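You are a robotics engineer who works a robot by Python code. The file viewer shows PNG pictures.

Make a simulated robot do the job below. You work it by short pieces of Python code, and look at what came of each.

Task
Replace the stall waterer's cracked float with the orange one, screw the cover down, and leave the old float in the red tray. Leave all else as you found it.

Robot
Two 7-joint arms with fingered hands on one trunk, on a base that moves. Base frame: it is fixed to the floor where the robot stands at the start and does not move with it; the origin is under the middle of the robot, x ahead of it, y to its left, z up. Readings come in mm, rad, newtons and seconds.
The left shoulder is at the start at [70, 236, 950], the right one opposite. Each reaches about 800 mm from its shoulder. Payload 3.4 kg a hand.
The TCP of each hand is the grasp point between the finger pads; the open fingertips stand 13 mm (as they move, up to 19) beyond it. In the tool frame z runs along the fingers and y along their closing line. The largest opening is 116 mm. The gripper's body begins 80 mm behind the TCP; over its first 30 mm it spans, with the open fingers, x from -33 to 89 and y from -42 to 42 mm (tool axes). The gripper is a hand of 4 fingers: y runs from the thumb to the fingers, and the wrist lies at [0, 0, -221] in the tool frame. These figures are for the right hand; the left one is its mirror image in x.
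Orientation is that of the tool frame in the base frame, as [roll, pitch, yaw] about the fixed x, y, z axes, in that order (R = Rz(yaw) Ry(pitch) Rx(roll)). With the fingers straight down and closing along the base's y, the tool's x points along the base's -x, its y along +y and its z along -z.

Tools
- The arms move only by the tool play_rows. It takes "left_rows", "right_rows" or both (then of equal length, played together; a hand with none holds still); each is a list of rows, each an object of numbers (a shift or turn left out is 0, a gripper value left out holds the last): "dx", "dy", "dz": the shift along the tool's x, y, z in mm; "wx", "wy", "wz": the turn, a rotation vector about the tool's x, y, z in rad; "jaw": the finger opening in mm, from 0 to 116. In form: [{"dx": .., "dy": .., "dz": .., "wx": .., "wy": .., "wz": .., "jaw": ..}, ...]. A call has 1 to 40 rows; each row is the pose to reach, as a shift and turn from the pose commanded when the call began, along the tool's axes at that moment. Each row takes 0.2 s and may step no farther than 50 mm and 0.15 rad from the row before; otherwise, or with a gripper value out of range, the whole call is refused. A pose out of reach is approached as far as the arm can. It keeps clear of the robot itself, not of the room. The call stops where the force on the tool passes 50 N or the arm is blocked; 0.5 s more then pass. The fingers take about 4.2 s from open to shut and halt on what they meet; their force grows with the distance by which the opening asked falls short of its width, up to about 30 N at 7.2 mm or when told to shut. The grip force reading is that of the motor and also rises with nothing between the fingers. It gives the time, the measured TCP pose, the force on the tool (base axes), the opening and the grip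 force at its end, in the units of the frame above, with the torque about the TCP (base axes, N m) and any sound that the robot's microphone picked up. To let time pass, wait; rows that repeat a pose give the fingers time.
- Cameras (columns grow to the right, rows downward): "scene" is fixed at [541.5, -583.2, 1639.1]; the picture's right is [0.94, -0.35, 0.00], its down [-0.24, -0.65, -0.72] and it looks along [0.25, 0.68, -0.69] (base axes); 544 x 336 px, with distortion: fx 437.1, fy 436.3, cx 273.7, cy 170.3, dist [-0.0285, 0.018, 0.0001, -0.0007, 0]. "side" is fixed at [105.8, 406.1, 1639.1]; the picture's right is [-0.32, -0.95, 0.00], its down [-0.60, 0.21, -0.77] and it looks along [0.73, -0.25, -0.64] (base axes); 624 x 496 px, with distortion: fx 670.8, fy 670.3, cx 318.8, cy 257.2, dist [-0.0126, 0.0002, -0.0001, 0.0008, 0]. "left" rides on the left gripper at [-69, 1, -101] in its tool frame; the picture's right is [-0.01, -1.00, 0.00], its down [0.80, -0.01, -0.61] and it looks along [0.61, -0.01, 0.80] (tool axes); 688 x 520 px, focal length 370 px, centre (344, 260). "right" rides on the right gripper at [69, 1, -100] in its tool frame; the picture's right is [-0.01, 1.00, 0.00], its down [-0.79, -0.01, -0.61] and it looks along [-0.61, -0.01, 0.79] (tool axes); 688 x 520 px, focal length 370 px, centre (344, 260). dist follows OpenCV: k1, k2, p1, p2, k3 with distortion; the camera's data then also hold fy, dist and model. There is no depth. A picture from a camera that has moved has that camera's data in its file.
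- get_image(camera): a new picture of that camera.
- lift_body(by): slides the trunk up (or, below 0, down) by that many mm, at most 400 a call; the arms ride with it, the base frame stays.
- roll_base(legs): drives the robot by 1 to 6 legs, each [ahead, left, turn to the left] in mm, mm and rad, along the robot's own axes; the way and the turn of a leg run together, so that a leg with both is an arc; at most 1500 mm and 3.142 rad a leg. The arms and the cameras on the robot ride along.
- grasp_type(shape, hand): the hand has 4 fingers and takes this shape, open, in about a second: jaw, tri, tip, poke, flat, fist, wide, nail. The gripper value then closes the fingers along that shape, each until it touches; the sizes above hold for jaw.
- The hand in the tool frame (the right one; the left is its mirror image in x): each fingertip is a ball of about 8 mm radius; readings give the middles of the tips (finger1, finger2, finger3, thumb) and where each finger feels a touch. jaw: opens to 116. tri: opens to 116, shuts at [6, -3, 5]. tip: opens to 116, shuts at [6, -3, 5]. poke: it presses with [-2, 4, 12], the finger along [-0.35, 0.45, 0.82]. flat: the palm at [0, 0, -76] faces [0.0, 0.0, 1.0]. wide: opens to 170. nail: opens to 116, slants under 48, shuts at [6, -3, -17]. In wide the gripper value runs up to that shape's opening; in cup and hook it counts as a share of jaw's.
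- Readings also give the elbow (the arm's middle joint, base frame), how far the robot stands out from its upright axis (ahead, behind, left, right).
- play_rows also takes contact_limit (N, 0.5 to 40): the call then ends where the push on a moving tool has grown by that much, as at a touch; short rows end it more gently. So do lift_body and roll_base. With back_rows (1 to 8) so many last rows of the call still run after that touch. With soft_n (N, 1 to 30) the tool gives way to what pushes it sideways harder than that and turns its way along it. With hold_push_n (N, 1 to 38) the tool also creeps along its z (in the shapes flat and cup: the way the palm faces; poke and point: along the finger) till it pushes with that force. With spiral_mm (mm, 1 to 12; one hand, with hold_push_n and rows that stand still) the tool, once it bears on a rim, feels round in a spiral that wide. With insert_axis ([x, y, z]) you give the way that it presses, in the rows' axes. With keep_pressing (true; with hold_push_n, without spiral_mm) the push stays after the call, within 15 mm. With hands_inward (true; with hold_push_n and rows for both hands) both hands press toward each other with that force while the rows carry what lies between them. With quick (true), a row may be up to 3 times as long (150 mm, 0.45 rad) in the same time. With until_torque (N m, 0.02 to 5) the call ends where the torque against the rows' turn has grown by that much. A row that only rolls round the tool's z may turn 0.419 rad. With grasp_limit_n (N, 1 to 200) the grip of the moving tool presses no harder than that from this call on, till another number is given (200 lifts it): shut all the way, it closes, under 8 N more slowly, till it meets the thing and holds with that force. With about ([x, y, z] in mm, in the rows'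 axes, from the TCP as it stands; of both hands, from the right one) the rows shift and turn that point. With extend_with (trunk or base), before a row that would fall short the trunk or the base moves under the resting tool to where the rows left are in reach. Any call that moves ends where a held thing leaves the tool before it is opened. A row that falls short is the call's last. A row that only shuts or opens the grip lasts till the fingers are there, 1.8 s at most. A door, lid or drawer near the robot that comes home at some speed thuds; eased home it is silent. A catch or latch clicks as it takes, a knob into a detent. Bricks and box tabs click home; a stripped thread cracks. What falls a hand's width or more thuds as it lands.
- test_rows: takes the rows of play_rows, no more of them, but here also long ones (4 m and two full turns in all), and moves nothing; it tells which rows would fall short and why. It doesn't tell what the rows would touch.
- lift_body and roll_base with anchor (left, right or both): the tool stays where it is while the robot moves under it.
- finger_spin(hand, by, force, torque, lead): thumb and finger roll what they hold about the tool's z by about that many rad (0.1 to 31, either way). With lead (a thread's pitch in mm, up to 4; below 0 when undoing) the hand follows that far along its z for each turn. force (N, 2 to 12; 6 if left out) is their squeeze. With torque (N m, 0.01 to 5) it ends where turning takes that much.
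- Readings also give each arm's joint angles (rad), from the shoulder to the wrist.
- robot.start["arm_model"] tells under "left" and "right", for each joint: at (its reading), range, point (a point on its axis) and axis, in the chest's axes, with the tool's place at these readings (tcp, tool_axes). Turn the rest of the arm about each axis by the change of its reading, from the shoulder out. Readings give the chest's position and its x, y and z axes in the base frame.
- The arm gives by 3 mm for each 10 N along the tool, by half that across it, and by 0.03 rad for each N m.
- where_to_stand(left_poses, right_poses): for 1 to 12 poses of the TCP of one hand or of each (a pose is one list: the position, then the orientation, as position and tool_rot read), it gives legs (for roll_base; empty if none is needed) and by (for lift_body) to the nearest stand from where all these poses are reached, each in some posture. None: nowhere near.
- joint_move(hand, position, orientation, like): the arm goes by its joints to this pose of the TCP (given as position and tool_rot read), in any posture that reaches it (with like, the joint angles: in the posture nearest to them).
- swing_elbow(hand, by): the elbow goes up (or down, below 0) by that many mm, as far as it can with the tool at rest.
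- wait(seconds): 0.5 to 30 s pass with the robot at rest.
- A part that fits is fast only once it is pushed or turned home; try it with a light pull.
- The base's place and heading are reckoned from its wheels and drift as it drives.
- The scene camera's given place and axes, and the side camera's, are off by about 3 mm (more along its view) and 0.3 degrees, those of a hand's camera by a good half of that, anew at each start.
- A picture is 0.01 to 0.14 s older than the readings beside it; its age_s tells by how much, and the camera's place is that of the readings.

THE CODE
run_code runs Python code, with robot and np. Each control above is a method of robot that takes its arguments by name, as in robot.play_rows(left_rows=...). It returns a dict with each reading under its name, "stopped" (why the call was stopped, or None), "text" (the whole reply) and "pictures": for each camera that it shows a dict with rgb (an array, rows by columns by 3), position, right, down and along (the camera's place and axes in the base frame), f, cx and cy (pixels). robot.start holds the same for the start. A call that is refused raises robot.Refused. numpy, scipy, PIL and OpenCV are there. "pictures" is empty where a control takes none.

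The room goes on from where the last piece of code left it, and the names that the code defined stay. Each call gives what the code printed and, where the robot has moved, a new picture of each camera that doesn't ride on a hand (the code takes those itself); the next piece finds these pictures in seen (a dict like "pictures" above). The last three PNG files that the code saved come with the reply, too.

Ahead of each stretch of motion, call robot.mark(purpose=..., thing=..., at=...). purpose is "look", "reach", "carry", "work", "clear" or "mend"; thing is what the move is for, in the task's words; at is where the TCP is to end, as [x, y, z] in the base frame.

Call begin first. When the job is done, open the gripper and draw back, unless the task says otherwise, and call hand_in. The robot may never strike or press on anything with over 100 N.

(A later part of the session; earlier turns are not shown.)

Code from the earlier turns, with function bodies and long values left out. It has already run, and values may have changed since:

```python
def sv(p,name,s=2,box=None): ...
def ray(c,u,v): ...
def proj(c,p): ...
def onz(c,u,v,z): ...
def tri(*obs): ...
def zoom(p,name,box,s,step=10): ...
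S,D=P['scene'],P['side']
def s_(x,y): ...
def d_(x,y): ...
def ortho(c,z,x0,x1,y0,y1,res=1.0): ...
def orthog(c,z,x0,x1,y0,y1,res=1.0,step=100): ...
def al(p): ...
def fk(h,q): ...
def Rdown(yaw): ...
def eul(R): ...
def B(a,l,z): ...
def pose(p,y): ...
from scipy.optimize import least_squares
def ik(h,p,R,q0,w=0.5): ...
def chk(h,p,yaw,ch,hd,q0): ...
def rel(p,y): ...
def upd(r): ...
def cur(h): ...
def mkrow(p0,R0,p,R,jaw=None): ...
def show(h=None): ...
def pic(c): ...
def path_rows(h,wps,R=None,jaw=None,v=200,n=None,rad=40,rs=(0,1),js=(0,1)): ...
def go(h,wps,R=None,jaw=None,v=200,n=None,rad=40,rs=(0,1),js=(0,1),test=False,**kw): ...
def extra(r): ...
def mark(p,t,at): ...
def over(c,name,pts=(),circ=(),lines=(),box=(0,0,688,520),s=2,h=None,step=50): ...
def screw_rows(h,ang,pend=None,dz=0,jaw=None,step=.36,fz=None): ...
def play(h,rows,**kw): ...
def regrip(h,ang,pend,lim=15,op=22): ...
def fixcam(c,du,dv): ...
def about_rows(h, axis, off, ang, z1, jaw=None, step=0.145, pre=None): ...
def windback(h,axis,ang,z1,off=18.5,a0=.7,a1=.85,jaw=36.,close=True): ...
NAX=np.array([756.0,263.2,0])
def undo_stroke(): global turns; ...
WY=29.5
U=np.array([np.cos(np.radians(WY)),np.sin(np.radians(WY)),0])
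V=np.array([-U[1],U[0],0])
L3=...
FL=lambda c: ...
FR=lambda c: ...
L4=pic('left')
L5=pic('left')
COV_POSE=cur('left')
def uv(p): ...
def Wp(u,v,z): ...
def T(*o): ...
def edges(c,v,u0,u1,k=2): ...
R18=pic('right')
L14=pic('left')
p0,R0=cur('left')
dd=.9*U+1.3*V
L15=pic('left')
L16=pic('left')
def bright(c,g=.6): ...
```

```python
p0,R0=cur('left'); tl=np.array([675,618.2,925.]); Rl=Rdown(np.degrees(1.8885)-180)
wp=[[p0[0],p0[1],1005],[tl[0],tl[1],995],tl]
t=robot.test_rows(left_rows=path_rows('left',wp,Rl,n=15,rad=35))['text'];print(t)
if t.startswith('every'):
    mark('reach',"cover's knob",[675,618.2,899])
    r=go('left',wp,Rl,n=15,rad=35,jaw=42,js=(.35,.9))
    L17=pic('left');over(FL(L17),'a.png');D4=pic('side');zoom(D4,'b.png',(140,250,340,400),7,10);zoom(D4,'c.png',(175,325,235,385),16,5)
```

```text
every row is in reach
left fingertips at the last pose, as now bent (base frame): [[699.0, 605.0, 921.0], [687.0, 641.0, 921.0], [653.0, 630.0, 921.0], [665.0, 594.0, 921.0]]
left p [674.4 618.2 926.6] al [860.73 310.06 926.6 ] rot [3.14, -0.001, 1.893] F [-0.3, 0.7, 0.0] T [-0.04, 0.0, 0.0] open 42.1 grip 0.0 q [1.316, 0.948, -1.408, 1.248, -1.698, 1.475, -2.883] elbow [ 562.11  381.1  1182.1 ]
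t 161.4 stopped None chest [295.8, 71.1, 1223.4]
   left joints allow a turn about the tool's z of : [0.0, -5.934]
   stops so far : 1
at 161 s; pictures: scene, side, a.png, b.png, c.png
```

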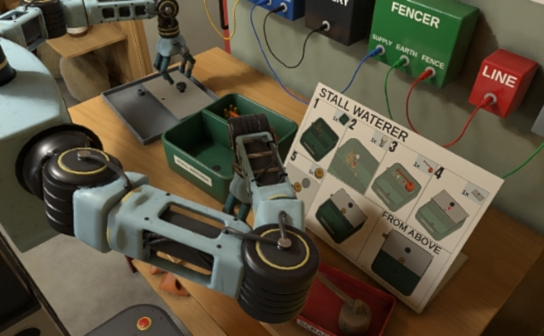

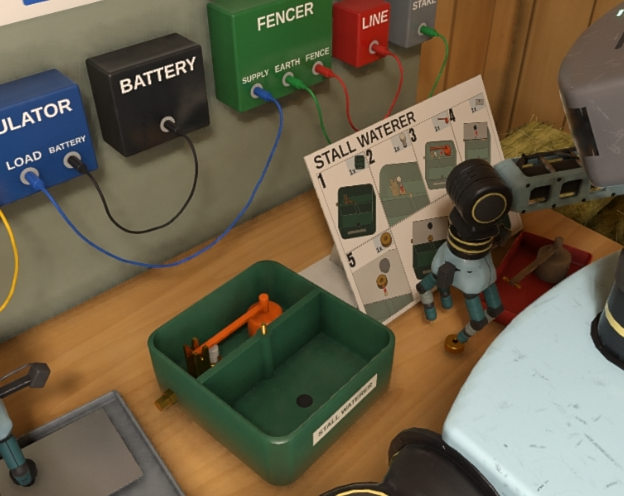

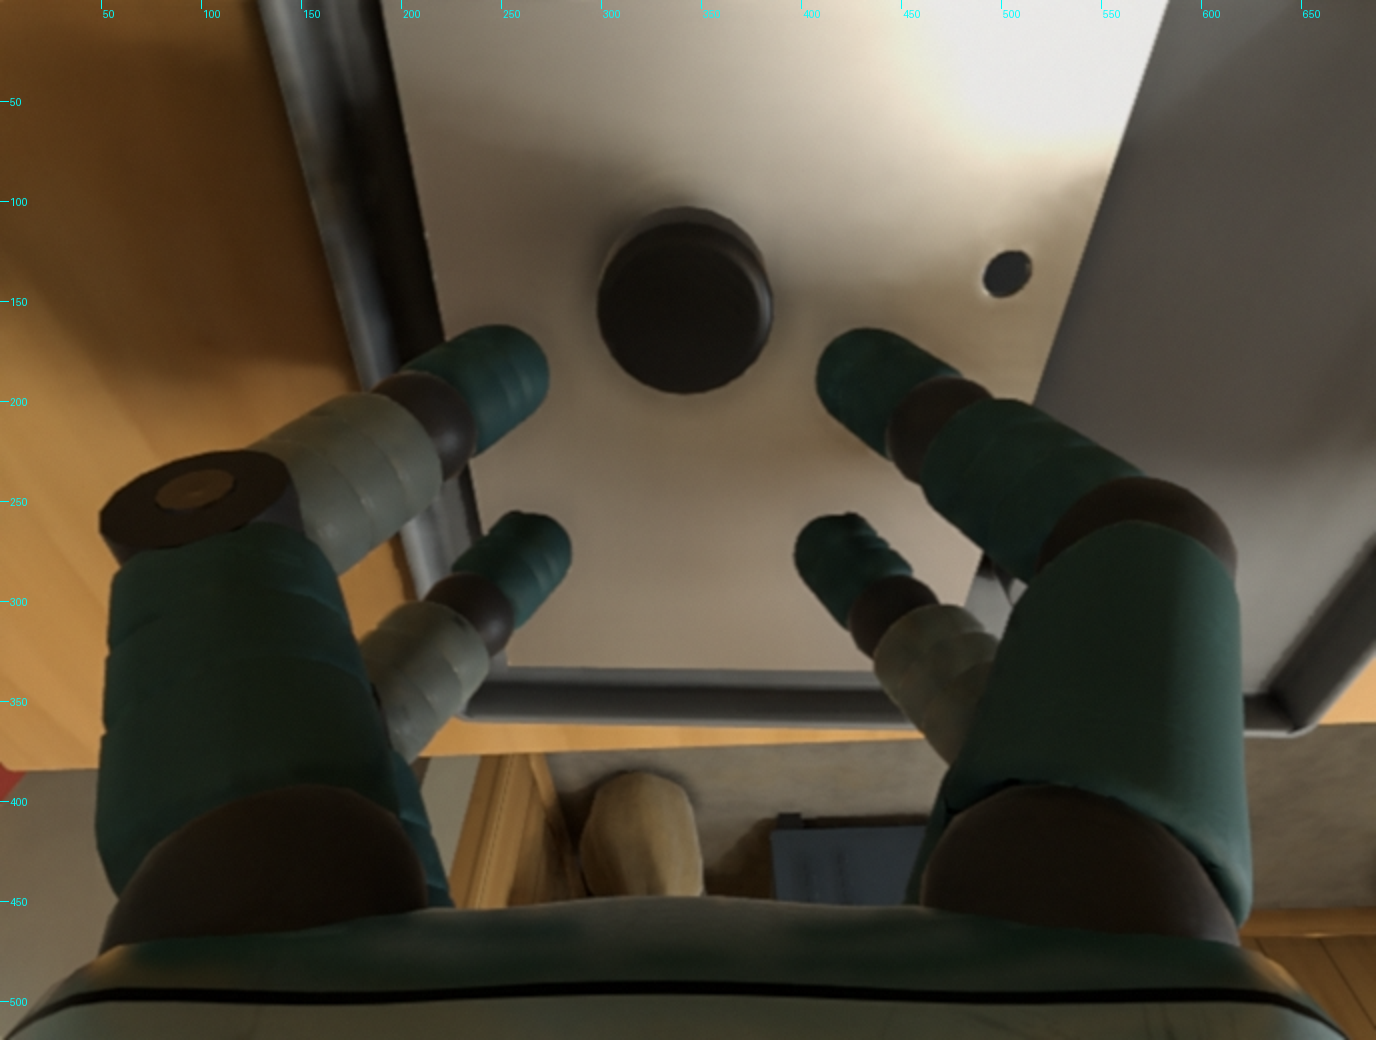

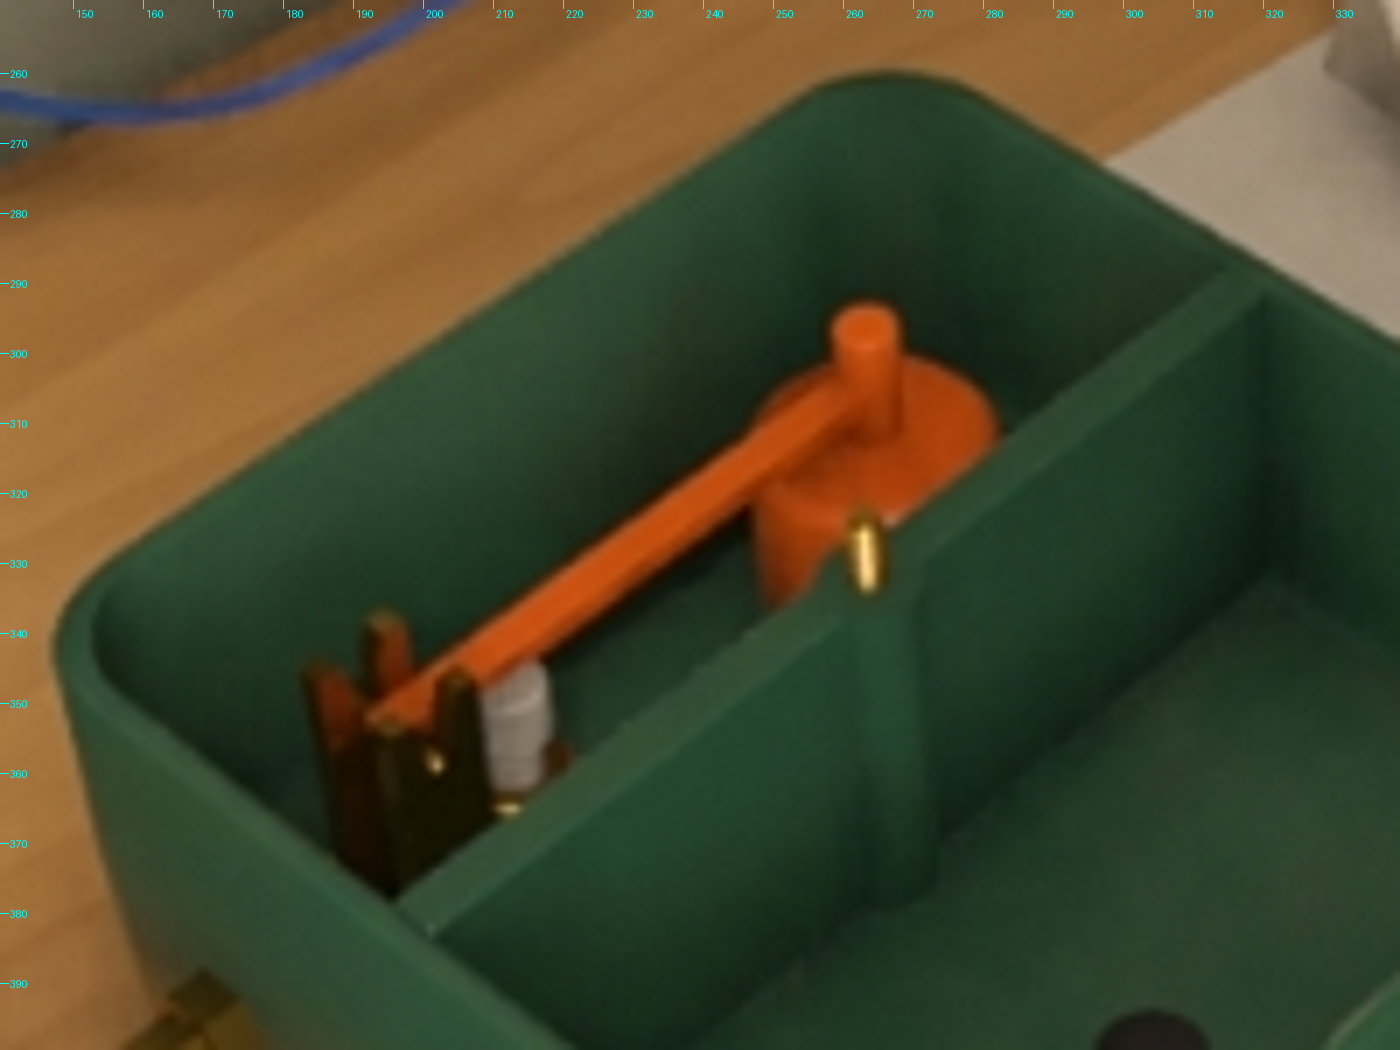

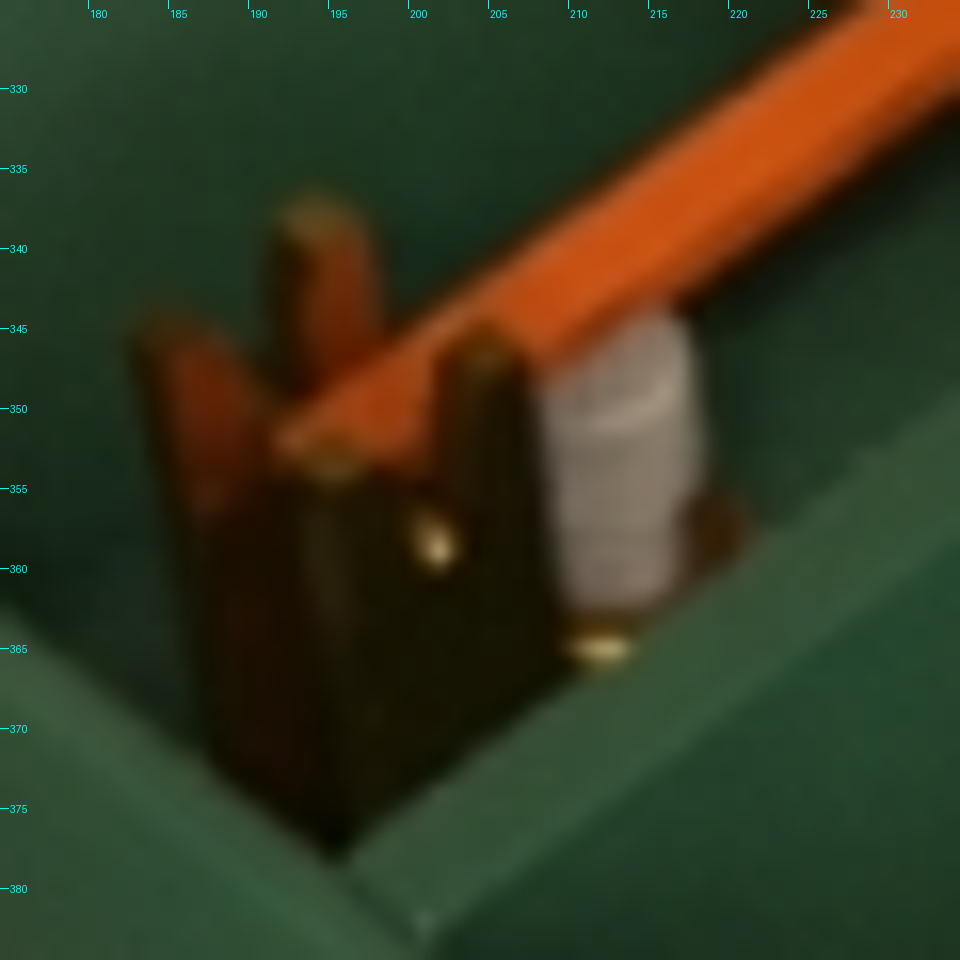

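```python
p0,R0=cur('left')
h17=R0.T@(onz(FL(L17),503.7,137,876.2)-p0); h5=COV_POSE[1].T@(onz(FL(L5),526,166.5,962.5)-COV_POSE[0]); print(h17,h5)
k17=R0.T@(onz(FL(L17),342.7,156,902.3)-p0);print(k17)
tl=p0+R0@np.array([k17[0]+18.6,k17[1]-.3,0]);tl[2]=899.3
r=go('left',[tl],Rl,n=4)
r=play('left',[{'jaw':0.}],grasp_limit_n=22)
L18=pic('left');over(FL(L18),'a.png')
```

```text
[-17.88 -64.07  50.28] [-18.23 -63.88  23.03]
[-19.58   1.99  24.28]
left p [678.  616.5 898.8] al [863.39 307.1  898.8 ] rot [-3.14, 0.001, 1.883] F [-0.6, 0.3, -0.1] T [-0.01, 0.0, -0.01] open 42.1 grip 0.1 q [1.271, 0.913, -1.421, 1.196, -1.707, 1.421, -2.906] elbow [ 567.56  375.46 1173.  ]
t 162.6 stopped None chest [295.9, 71.1, 1223.4]
   left joints allow a turn about the tool's z of : [0.0, -5.934]
   stops so far : 1
left p [678.2 616.3 898.9] al [863.5  306.84 898.9 ] rot [-3.14, 0.001, 1.883] F [0.0, -0.8, 0.1] T [0.0, 0.01, 0.02] open 19.9 grip 10.0 q [1.271, 0.913, -1.421, 1.196, -1.709, 1.421, -2.906] elbow [ 567.56  375.46 1173.  ]
t 165.4 stopped None chest [296.0, 70.9, 1223.4]
   left_mean force : [0.1, -0.19, 0.13]
   left_touch : [[-17.7, 13.3, 4.6], None, None, [-18.5, -19.3, 3.7]]
   right_mean force : [0.09, -0.1, 0.05]
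   left joints allow a turn about the tool's z of : [0.0, -5.934]
   stops so far : 1
  tips [[-18.6, 18.4, 3.9], [19.0, 5.3, 4.2], [18.5, -4.1, 5.5], [-18.9, -24.8, 4.2]]
at 165 s; pictures: scene, side, a.png
```

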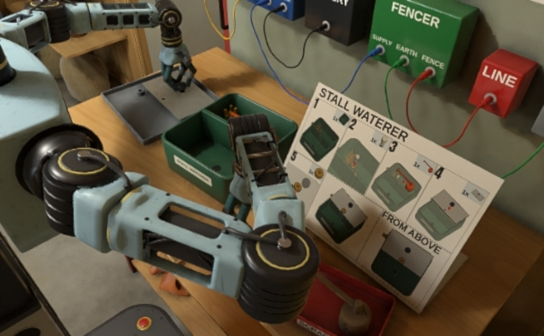

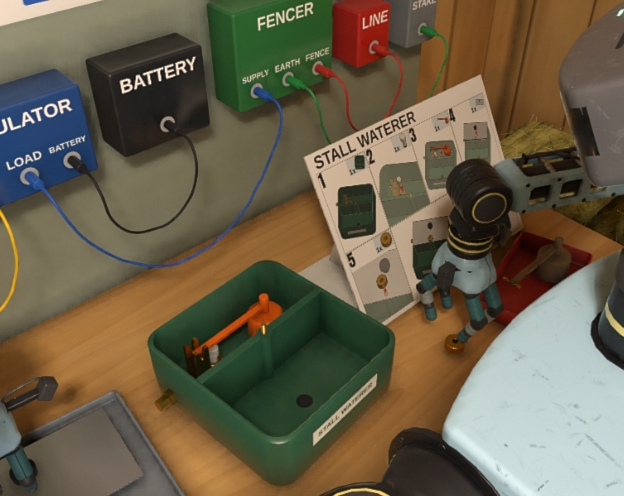

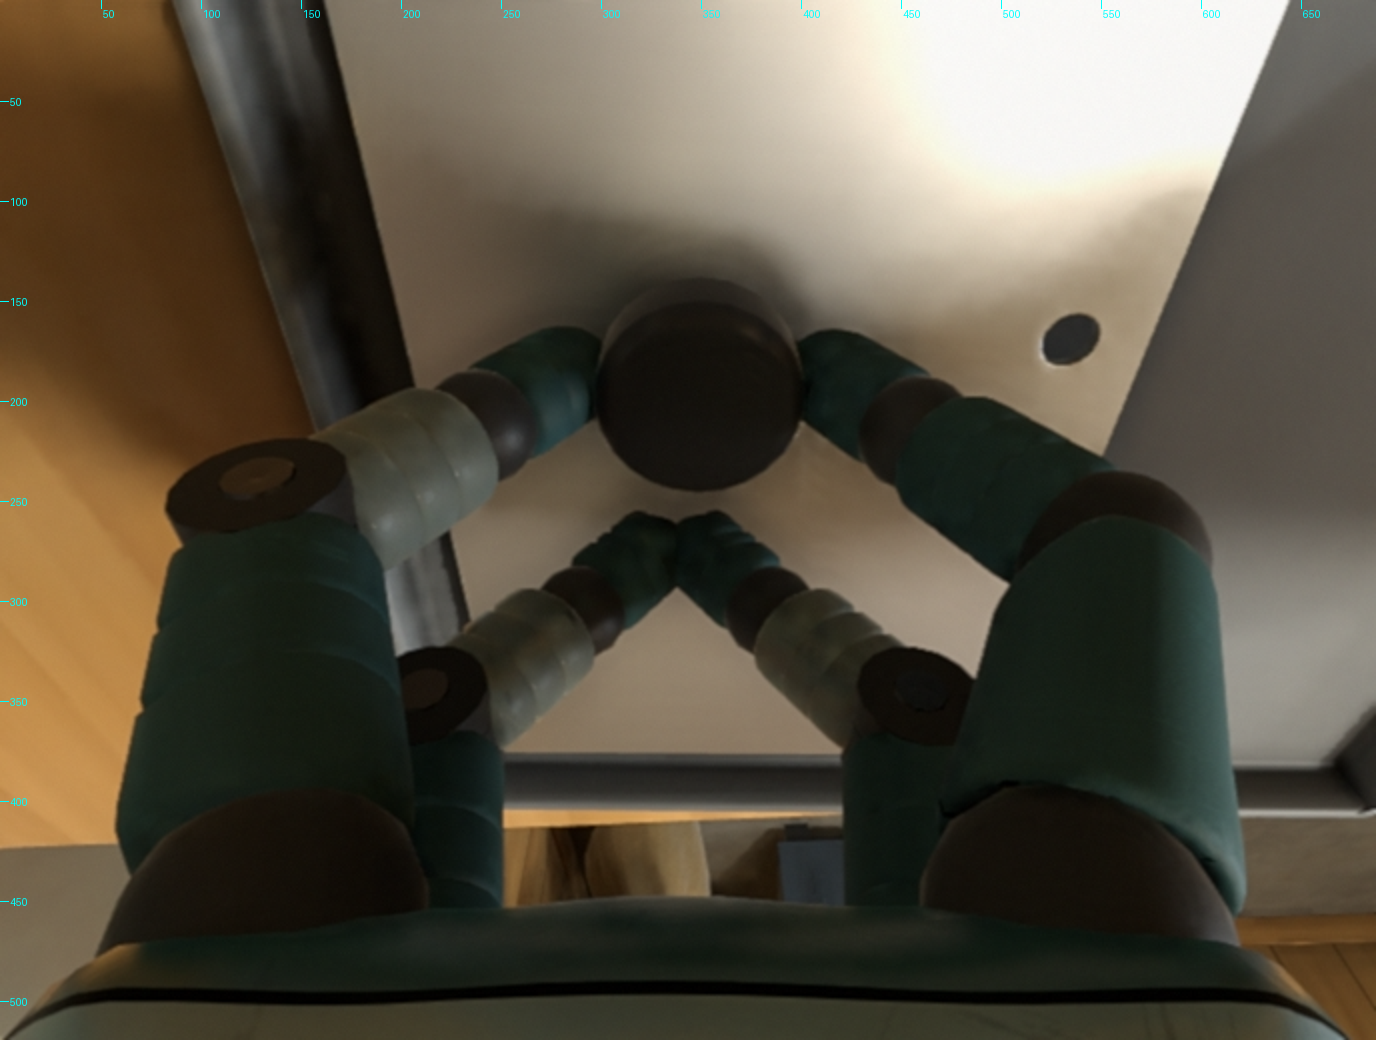

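```python
r=play('left',[{'dy':-1.5,'jaw':0.},{'dy':-3.0,'jaw':0.}],grasp_limit_n=24)
L19=pic('left');over(FL(L19),'a.png')
```

```text
left p [675.5 615.5 899.9] al [860.7  307.14 899.9 ] rot [-3.141, 0.002, 1.883] F [2.3, 1.2, 3.1] T [-0.06, 0.01, 0.0] open 18.8 grip 16.1 q [1.267, 0.927, -1.421, 1.216, -1.709, 1.419, -2.897] elbow [ 566.8   374.69 1170.6 ]
t 166.4 stopped None chest [296.0, 70.9, 1223.4]
   left_touch : [[-17.8, 13.4, 5.0], None, None, [-18.0, -18.1, 5.4]]
   left joints allow a turn about the tool's z of : [0.0, -5.934]
   stops so far : 1
  tips [[-18.9, 18.4, 4.4], [18.3, 5.5, 4.8], [18.5, -4.1, 5.5], [-19.4, -23.2, 4.0]]
at 166 s; pictures: scene, side, a.png
```

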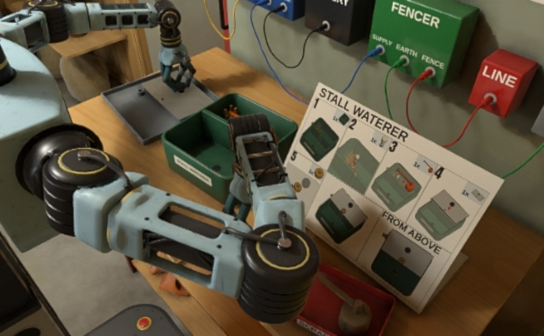

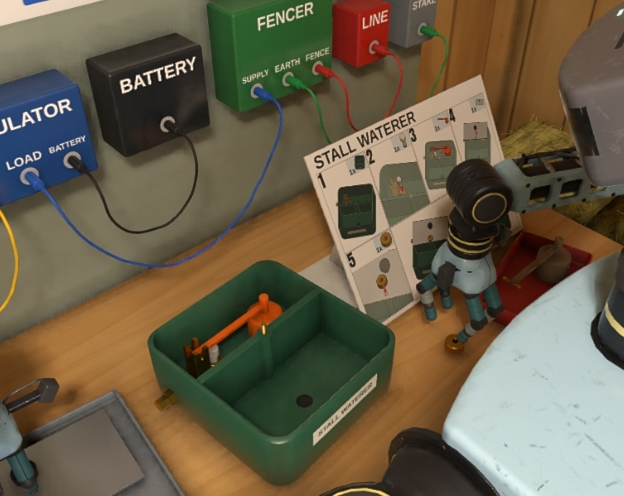

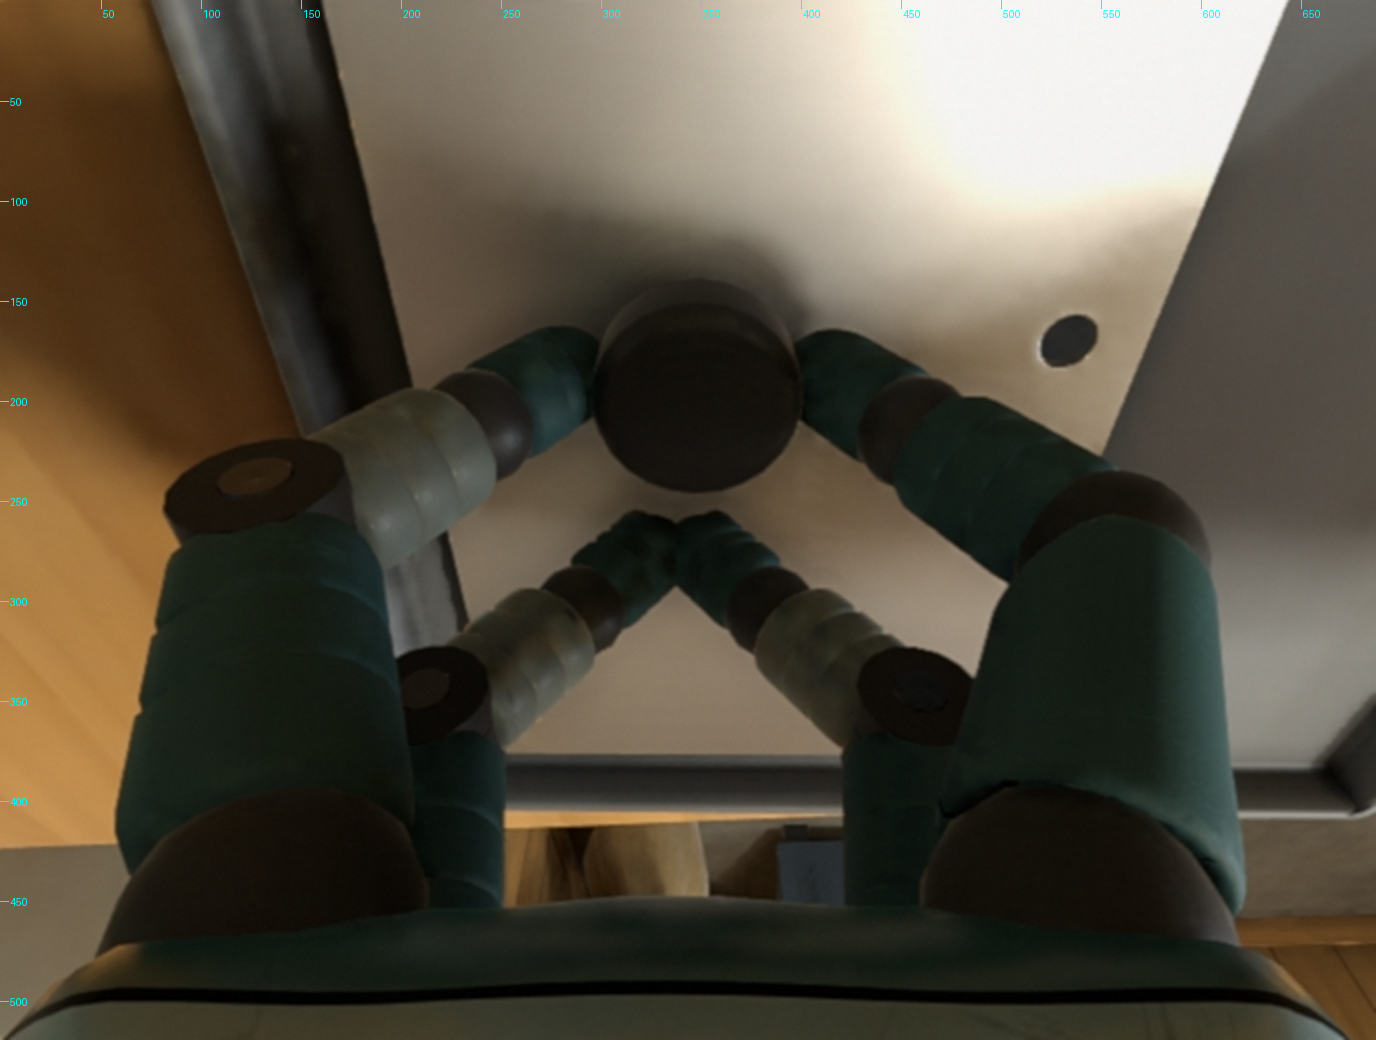

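```python
p0,R0=cur('left')
mark('carry','cover',[805,313,985])
r=go('left',[p0+[0,0,35]],n=5)
L20=pic('left');over(FL(L20),'a.png')
```

```text
left p [673.7 616.  933.5] al [859.23 308.3  933.5 ] rot [-3.141, -0.001, 1.883] F [-0.3, 0.5, -5.0] T [0.08, -0.07, -0.01] open 18.7 grip 24.4 q [1.323, 0.956, -1.4, 1.267, -1.7, 1.494, -2.88] elbow [ 564.02  382.03 1185.3 ]
t 168.0 stopped None chest [296.9, 71.1, 1221.5]
   left_touch : [[-17.9, 14.0, 4.5], None, None, [-17.8, -18.7, 4.1]]
   left joints allow a turn about the tool's z of : [0.0, -5.934]
   stops so far : 1
at 168 s; pictures: scene, side, a.png
```

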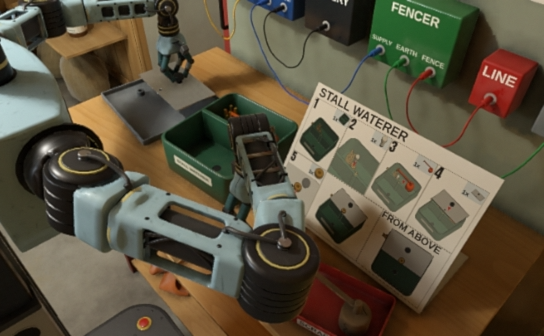

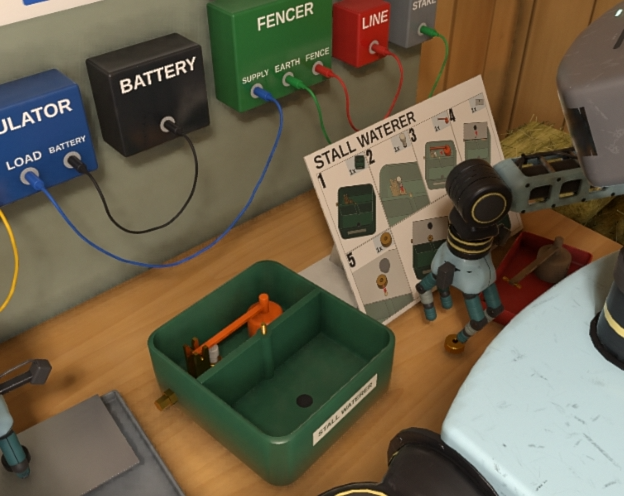

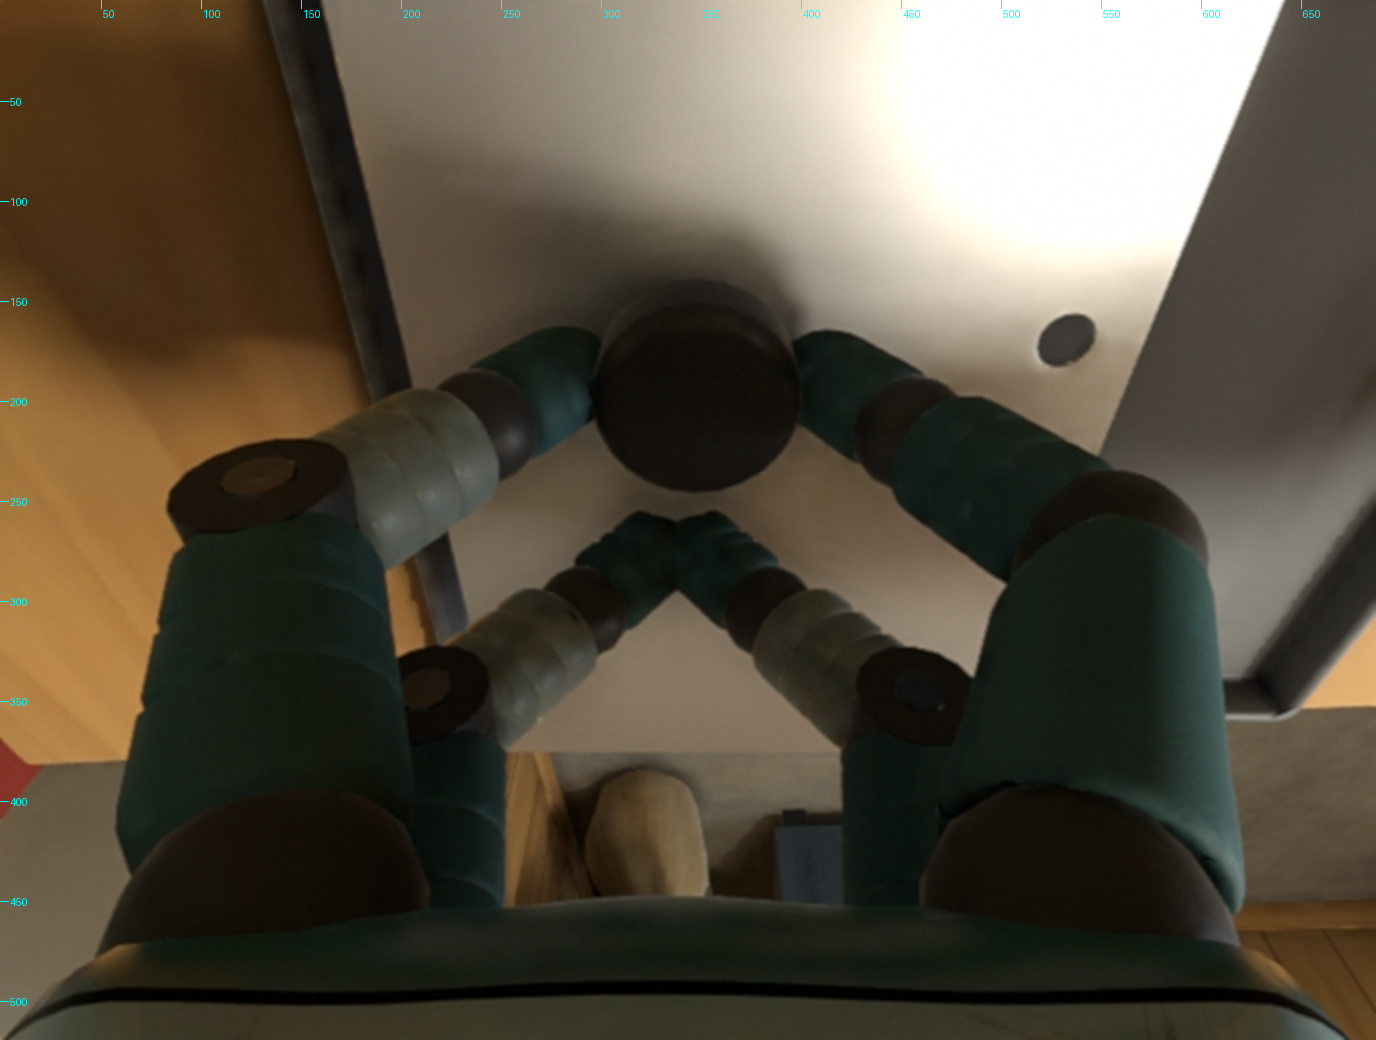

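```python
def intool(h,c,u,v,z):
    p0,R0=cur(h); o,d=ray(c,u,v); o=R0.T@(o-p0); d=R0.T@d; return o+d*(z-o[2])/d[2]
c=FL(L20); hole=intool('left',c,533.5,170,23.0); e1=intool('left',c,642,0,23);e2=intool('left',c,550,227,23); b1=intool('left',c,163,0,23);b2=intool('left',c,235,315,23)
cy=np.degrees((np.arctan2(*(e2-e1)[[1,0]])+np.arctan2(*(b2-b1)[[1,0]]))/2);print(hole,cy)
c5=FL(L5); e1,e2,b1,b2=[onz(c5,*x,962.5) for x in [(633,0),(542,227),(153.5,0),(229,315)]]; wy=np.degrees((np.arctan2(*(e2-e1)[[1,0]])+np.arctan2(*(b2-b1)[[1,0]]))/2)-90;print('cover yaw before',wy)
sts=np.array([onz(FL(L3),493.5,143.5,978),onz(FL(L4),544,187,978),onz(FL(L5),544.3,186,978)]);print(sts)
STUD=(sts.mean(0)*2+NAX+[0,0,978])/3
Rl=Rdown((wy+WY)/2-90+cy); tl=STUD-Rl@hole; tl[2]=1007.5;print(STUD,tl)
p0,R0=cur('left'); wp=[[p0[0],p0[1],1035],[tl[0],tl[1],1035],tl]
r=go('left',wp,Rl,n=18,rad=30)
L21=pic('left');over(FL(L21),'a.png',pts=[STUD]);zoom(L21,'b.png',(500,140,570,200),14,10);D5=pic('side');zoom(D5,'c.png',(150,220,350,380),6,10)
```

```text
[-16.23 -66.48  23.  ] -0.292371500675447
cover yaw before 29.816358231861656
[[755.96 265.05 978.  ]
 [757.94 264.47 978.  ]
 [754.93 264.66 978.  ]]
[756.19 264.22 978.  ] [ 806.16  310.96 1007.5 ]
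left p [ 806.6  312.1 1006.3] al [ 864.56  -23.35 1006.3 ] rot [-3.138, 0.001, 2.083] F [0.3, 0.8, -4.2] T [0.08, 0.01, -0.03] open 18.7 grip 24.0 q [1.485, 0.194, -1.398, 1.066, -1.719, 1.667, -2.126] elbow [ 653.34  197.79 1205.1 ]
t 172.9 stopped None chest [298.9, 68.0, 1222.5]
   left_touch : [[-18.1, 14.0, 4.6], None, None, [-17.9, -18.3, 3.7]]
   left joints allow a turn about the tool's z of : [0.873, -5.236]
   stops so far : 1
at 173 s; pictures: scene, side, a.png, b.png, c.png
```

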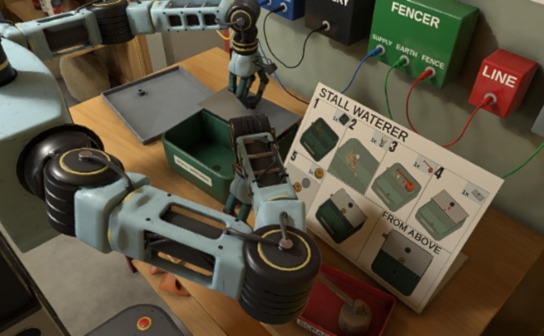

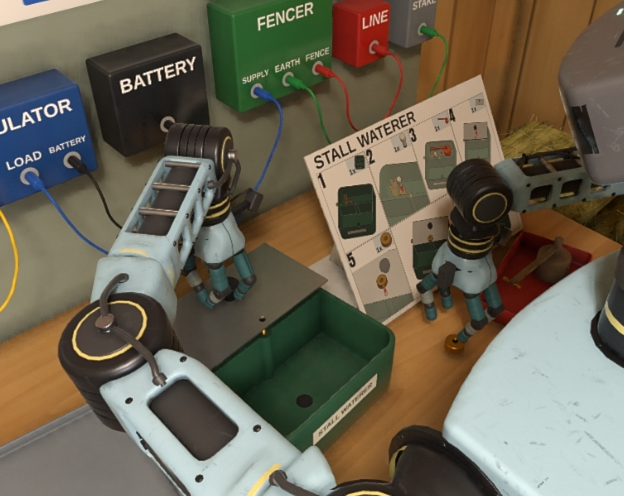

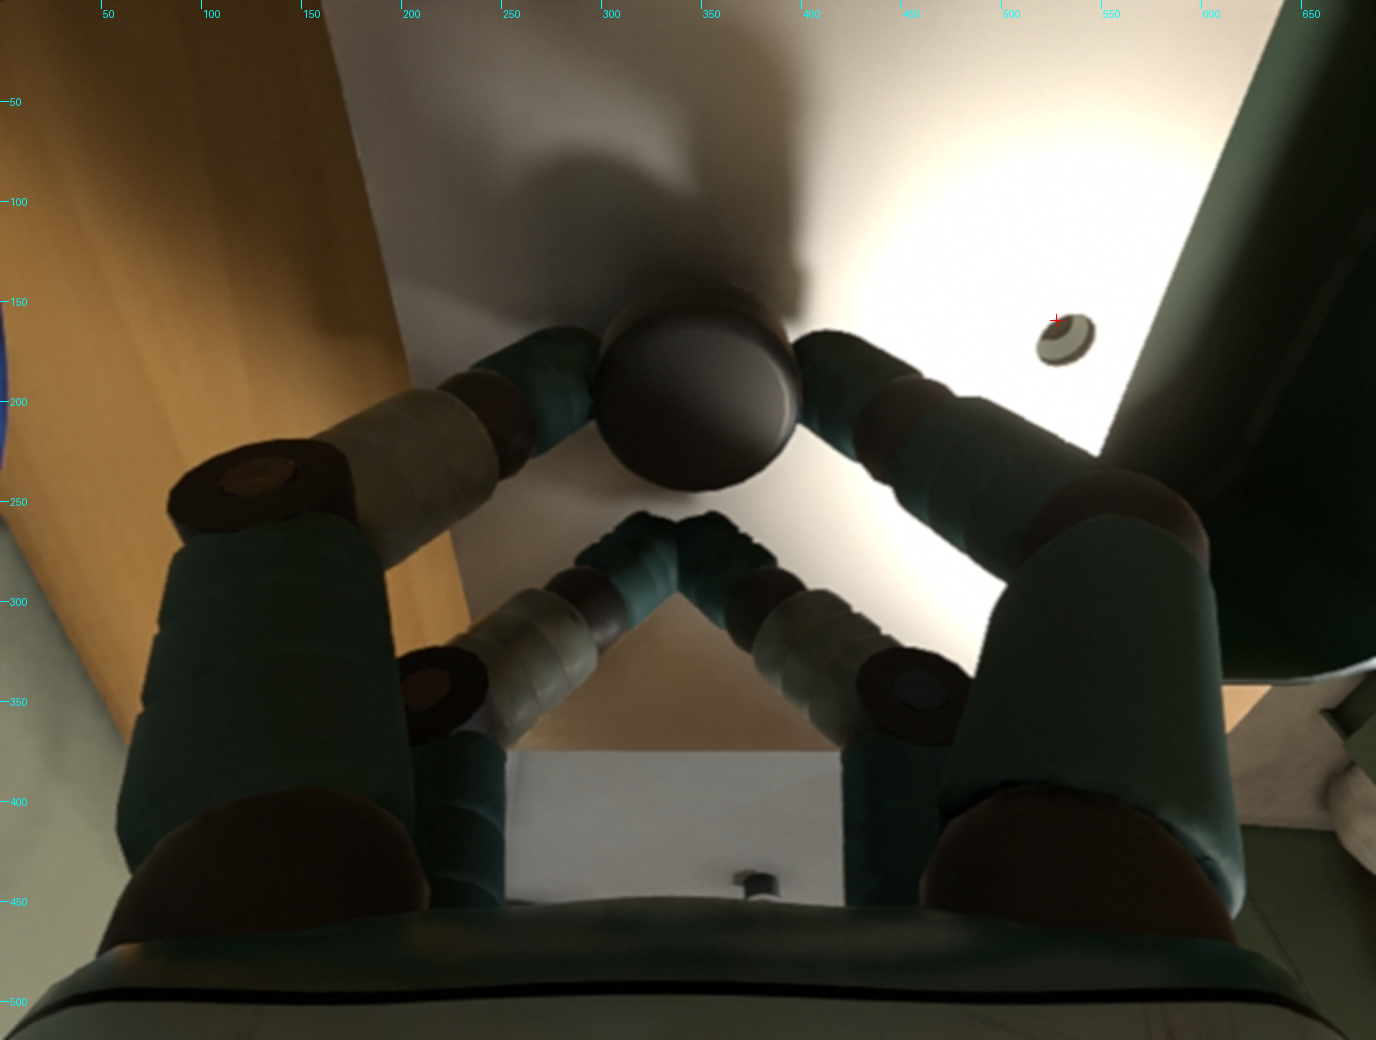

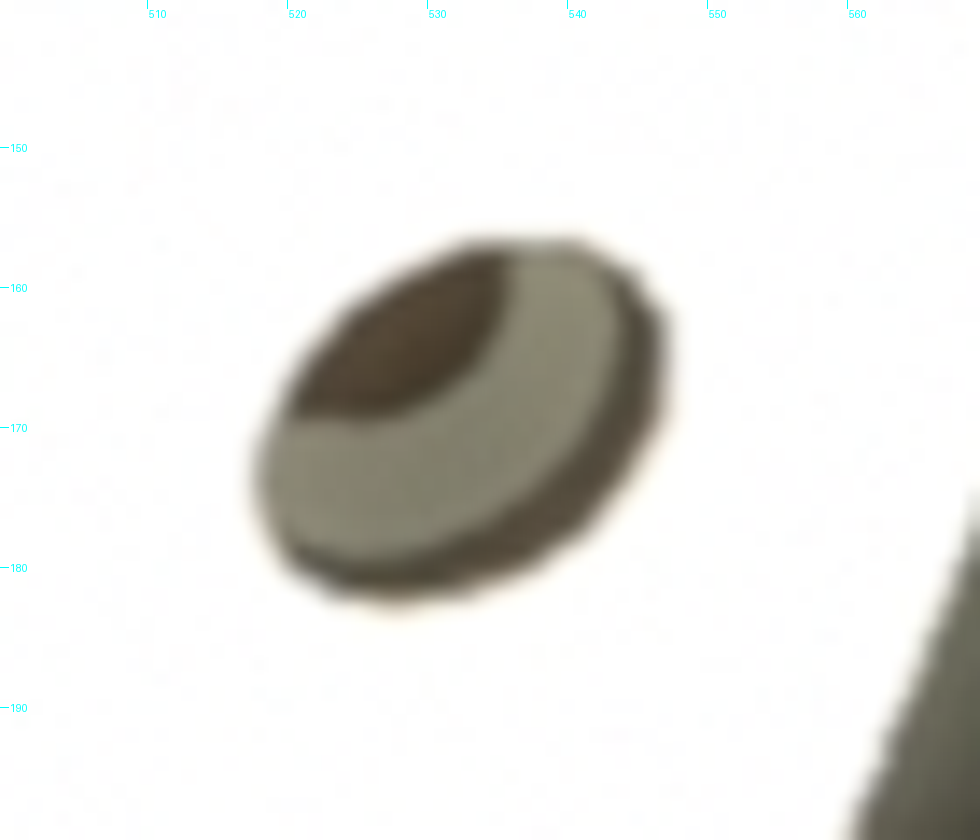

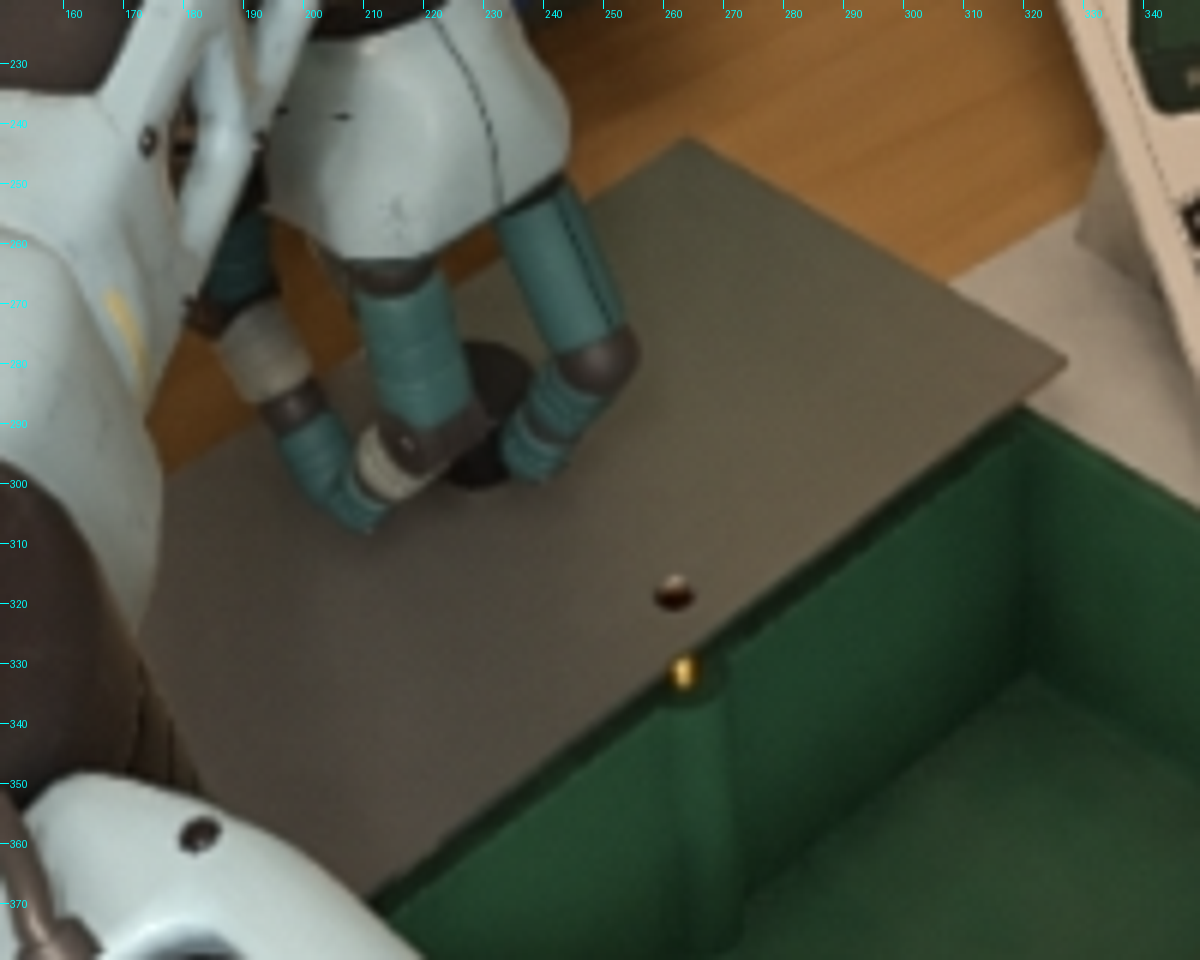

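```python
c=FL(L21);p0,R0=cur('left'); hw=p0+R0@intool('left',c,532.5,169.5,23)
nutD=onz(D,262.7,321.1,981.5)
def f(x):  # x = stud top - hole
    return np.r_[(proj(c,hw+x)-[526.5,160.7])/1.0,(proj(D,nutD-[0,0,2.7]-x)-[261.8,318.3])/.4,(x[2]+4.8)/2]
s=least_squares(f,[0,0,-5.]);print(s.x,s.x@U,s.x@V,s.fun)
z=962.5+(16.3-s.x[2])
a,b=onz(D,264,242,z),onz(D,327.5,279.8,z);a0,b0=onz(D,265.5,253.5,962.5),onz(D,327.5,291.7,962.5)
print((a-a0)@U,(a-a0)@V,(b-b0)@U,(b-b0)@V)
```

```text
[-0.72 -0.64 -7.46] -0.9460051651787541 -0.20350458156930215 [ 0.21  0.04  0.26  0.28 -1.33]
0.49592002328843193 1.1271409982383294 0.08944494766516997 0.19458028492074125
at 173 s; pictures: none, as the robot has not moved
```

```python
dd=-.8*U-.3*V
r=go('left',[p0+dd+[0,0,-2.5],p0+dd+[0,0,-25]],n=10,contact_limit=5)
L22=pic('left');over(FL(L22),'a.png');D6=pic('side');zoom(D6,'b.png',(130,240,410,420),5,10)
```

```text
left p [807.5 310.5 983.5] al [864.77 -25.17 983.5 ] rot [-3.138, 0.001, 2.083] F [0.4, 1.1, -2.0] T [0.07, -0.01, -0.02] open 18.7 grip 24.4 q [1.452, 0.187, -1.417, 1.056, -1.737, 1.627, -2.131] elbow [ 651.98  195.33 1191.7 ]
t 175.1 stopped None chest [298.5, 67.9, 1222.5]
   left_touch : [[-17.5, 14.5, 5.0], None, None, [-17.9, -17.7, 4.9]]
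   left joints allow a turn about the tool's z of : [0.873, -5.236]
   stops so far : 1
at 175 s; pictures: scene, side, a.png, b.png
```

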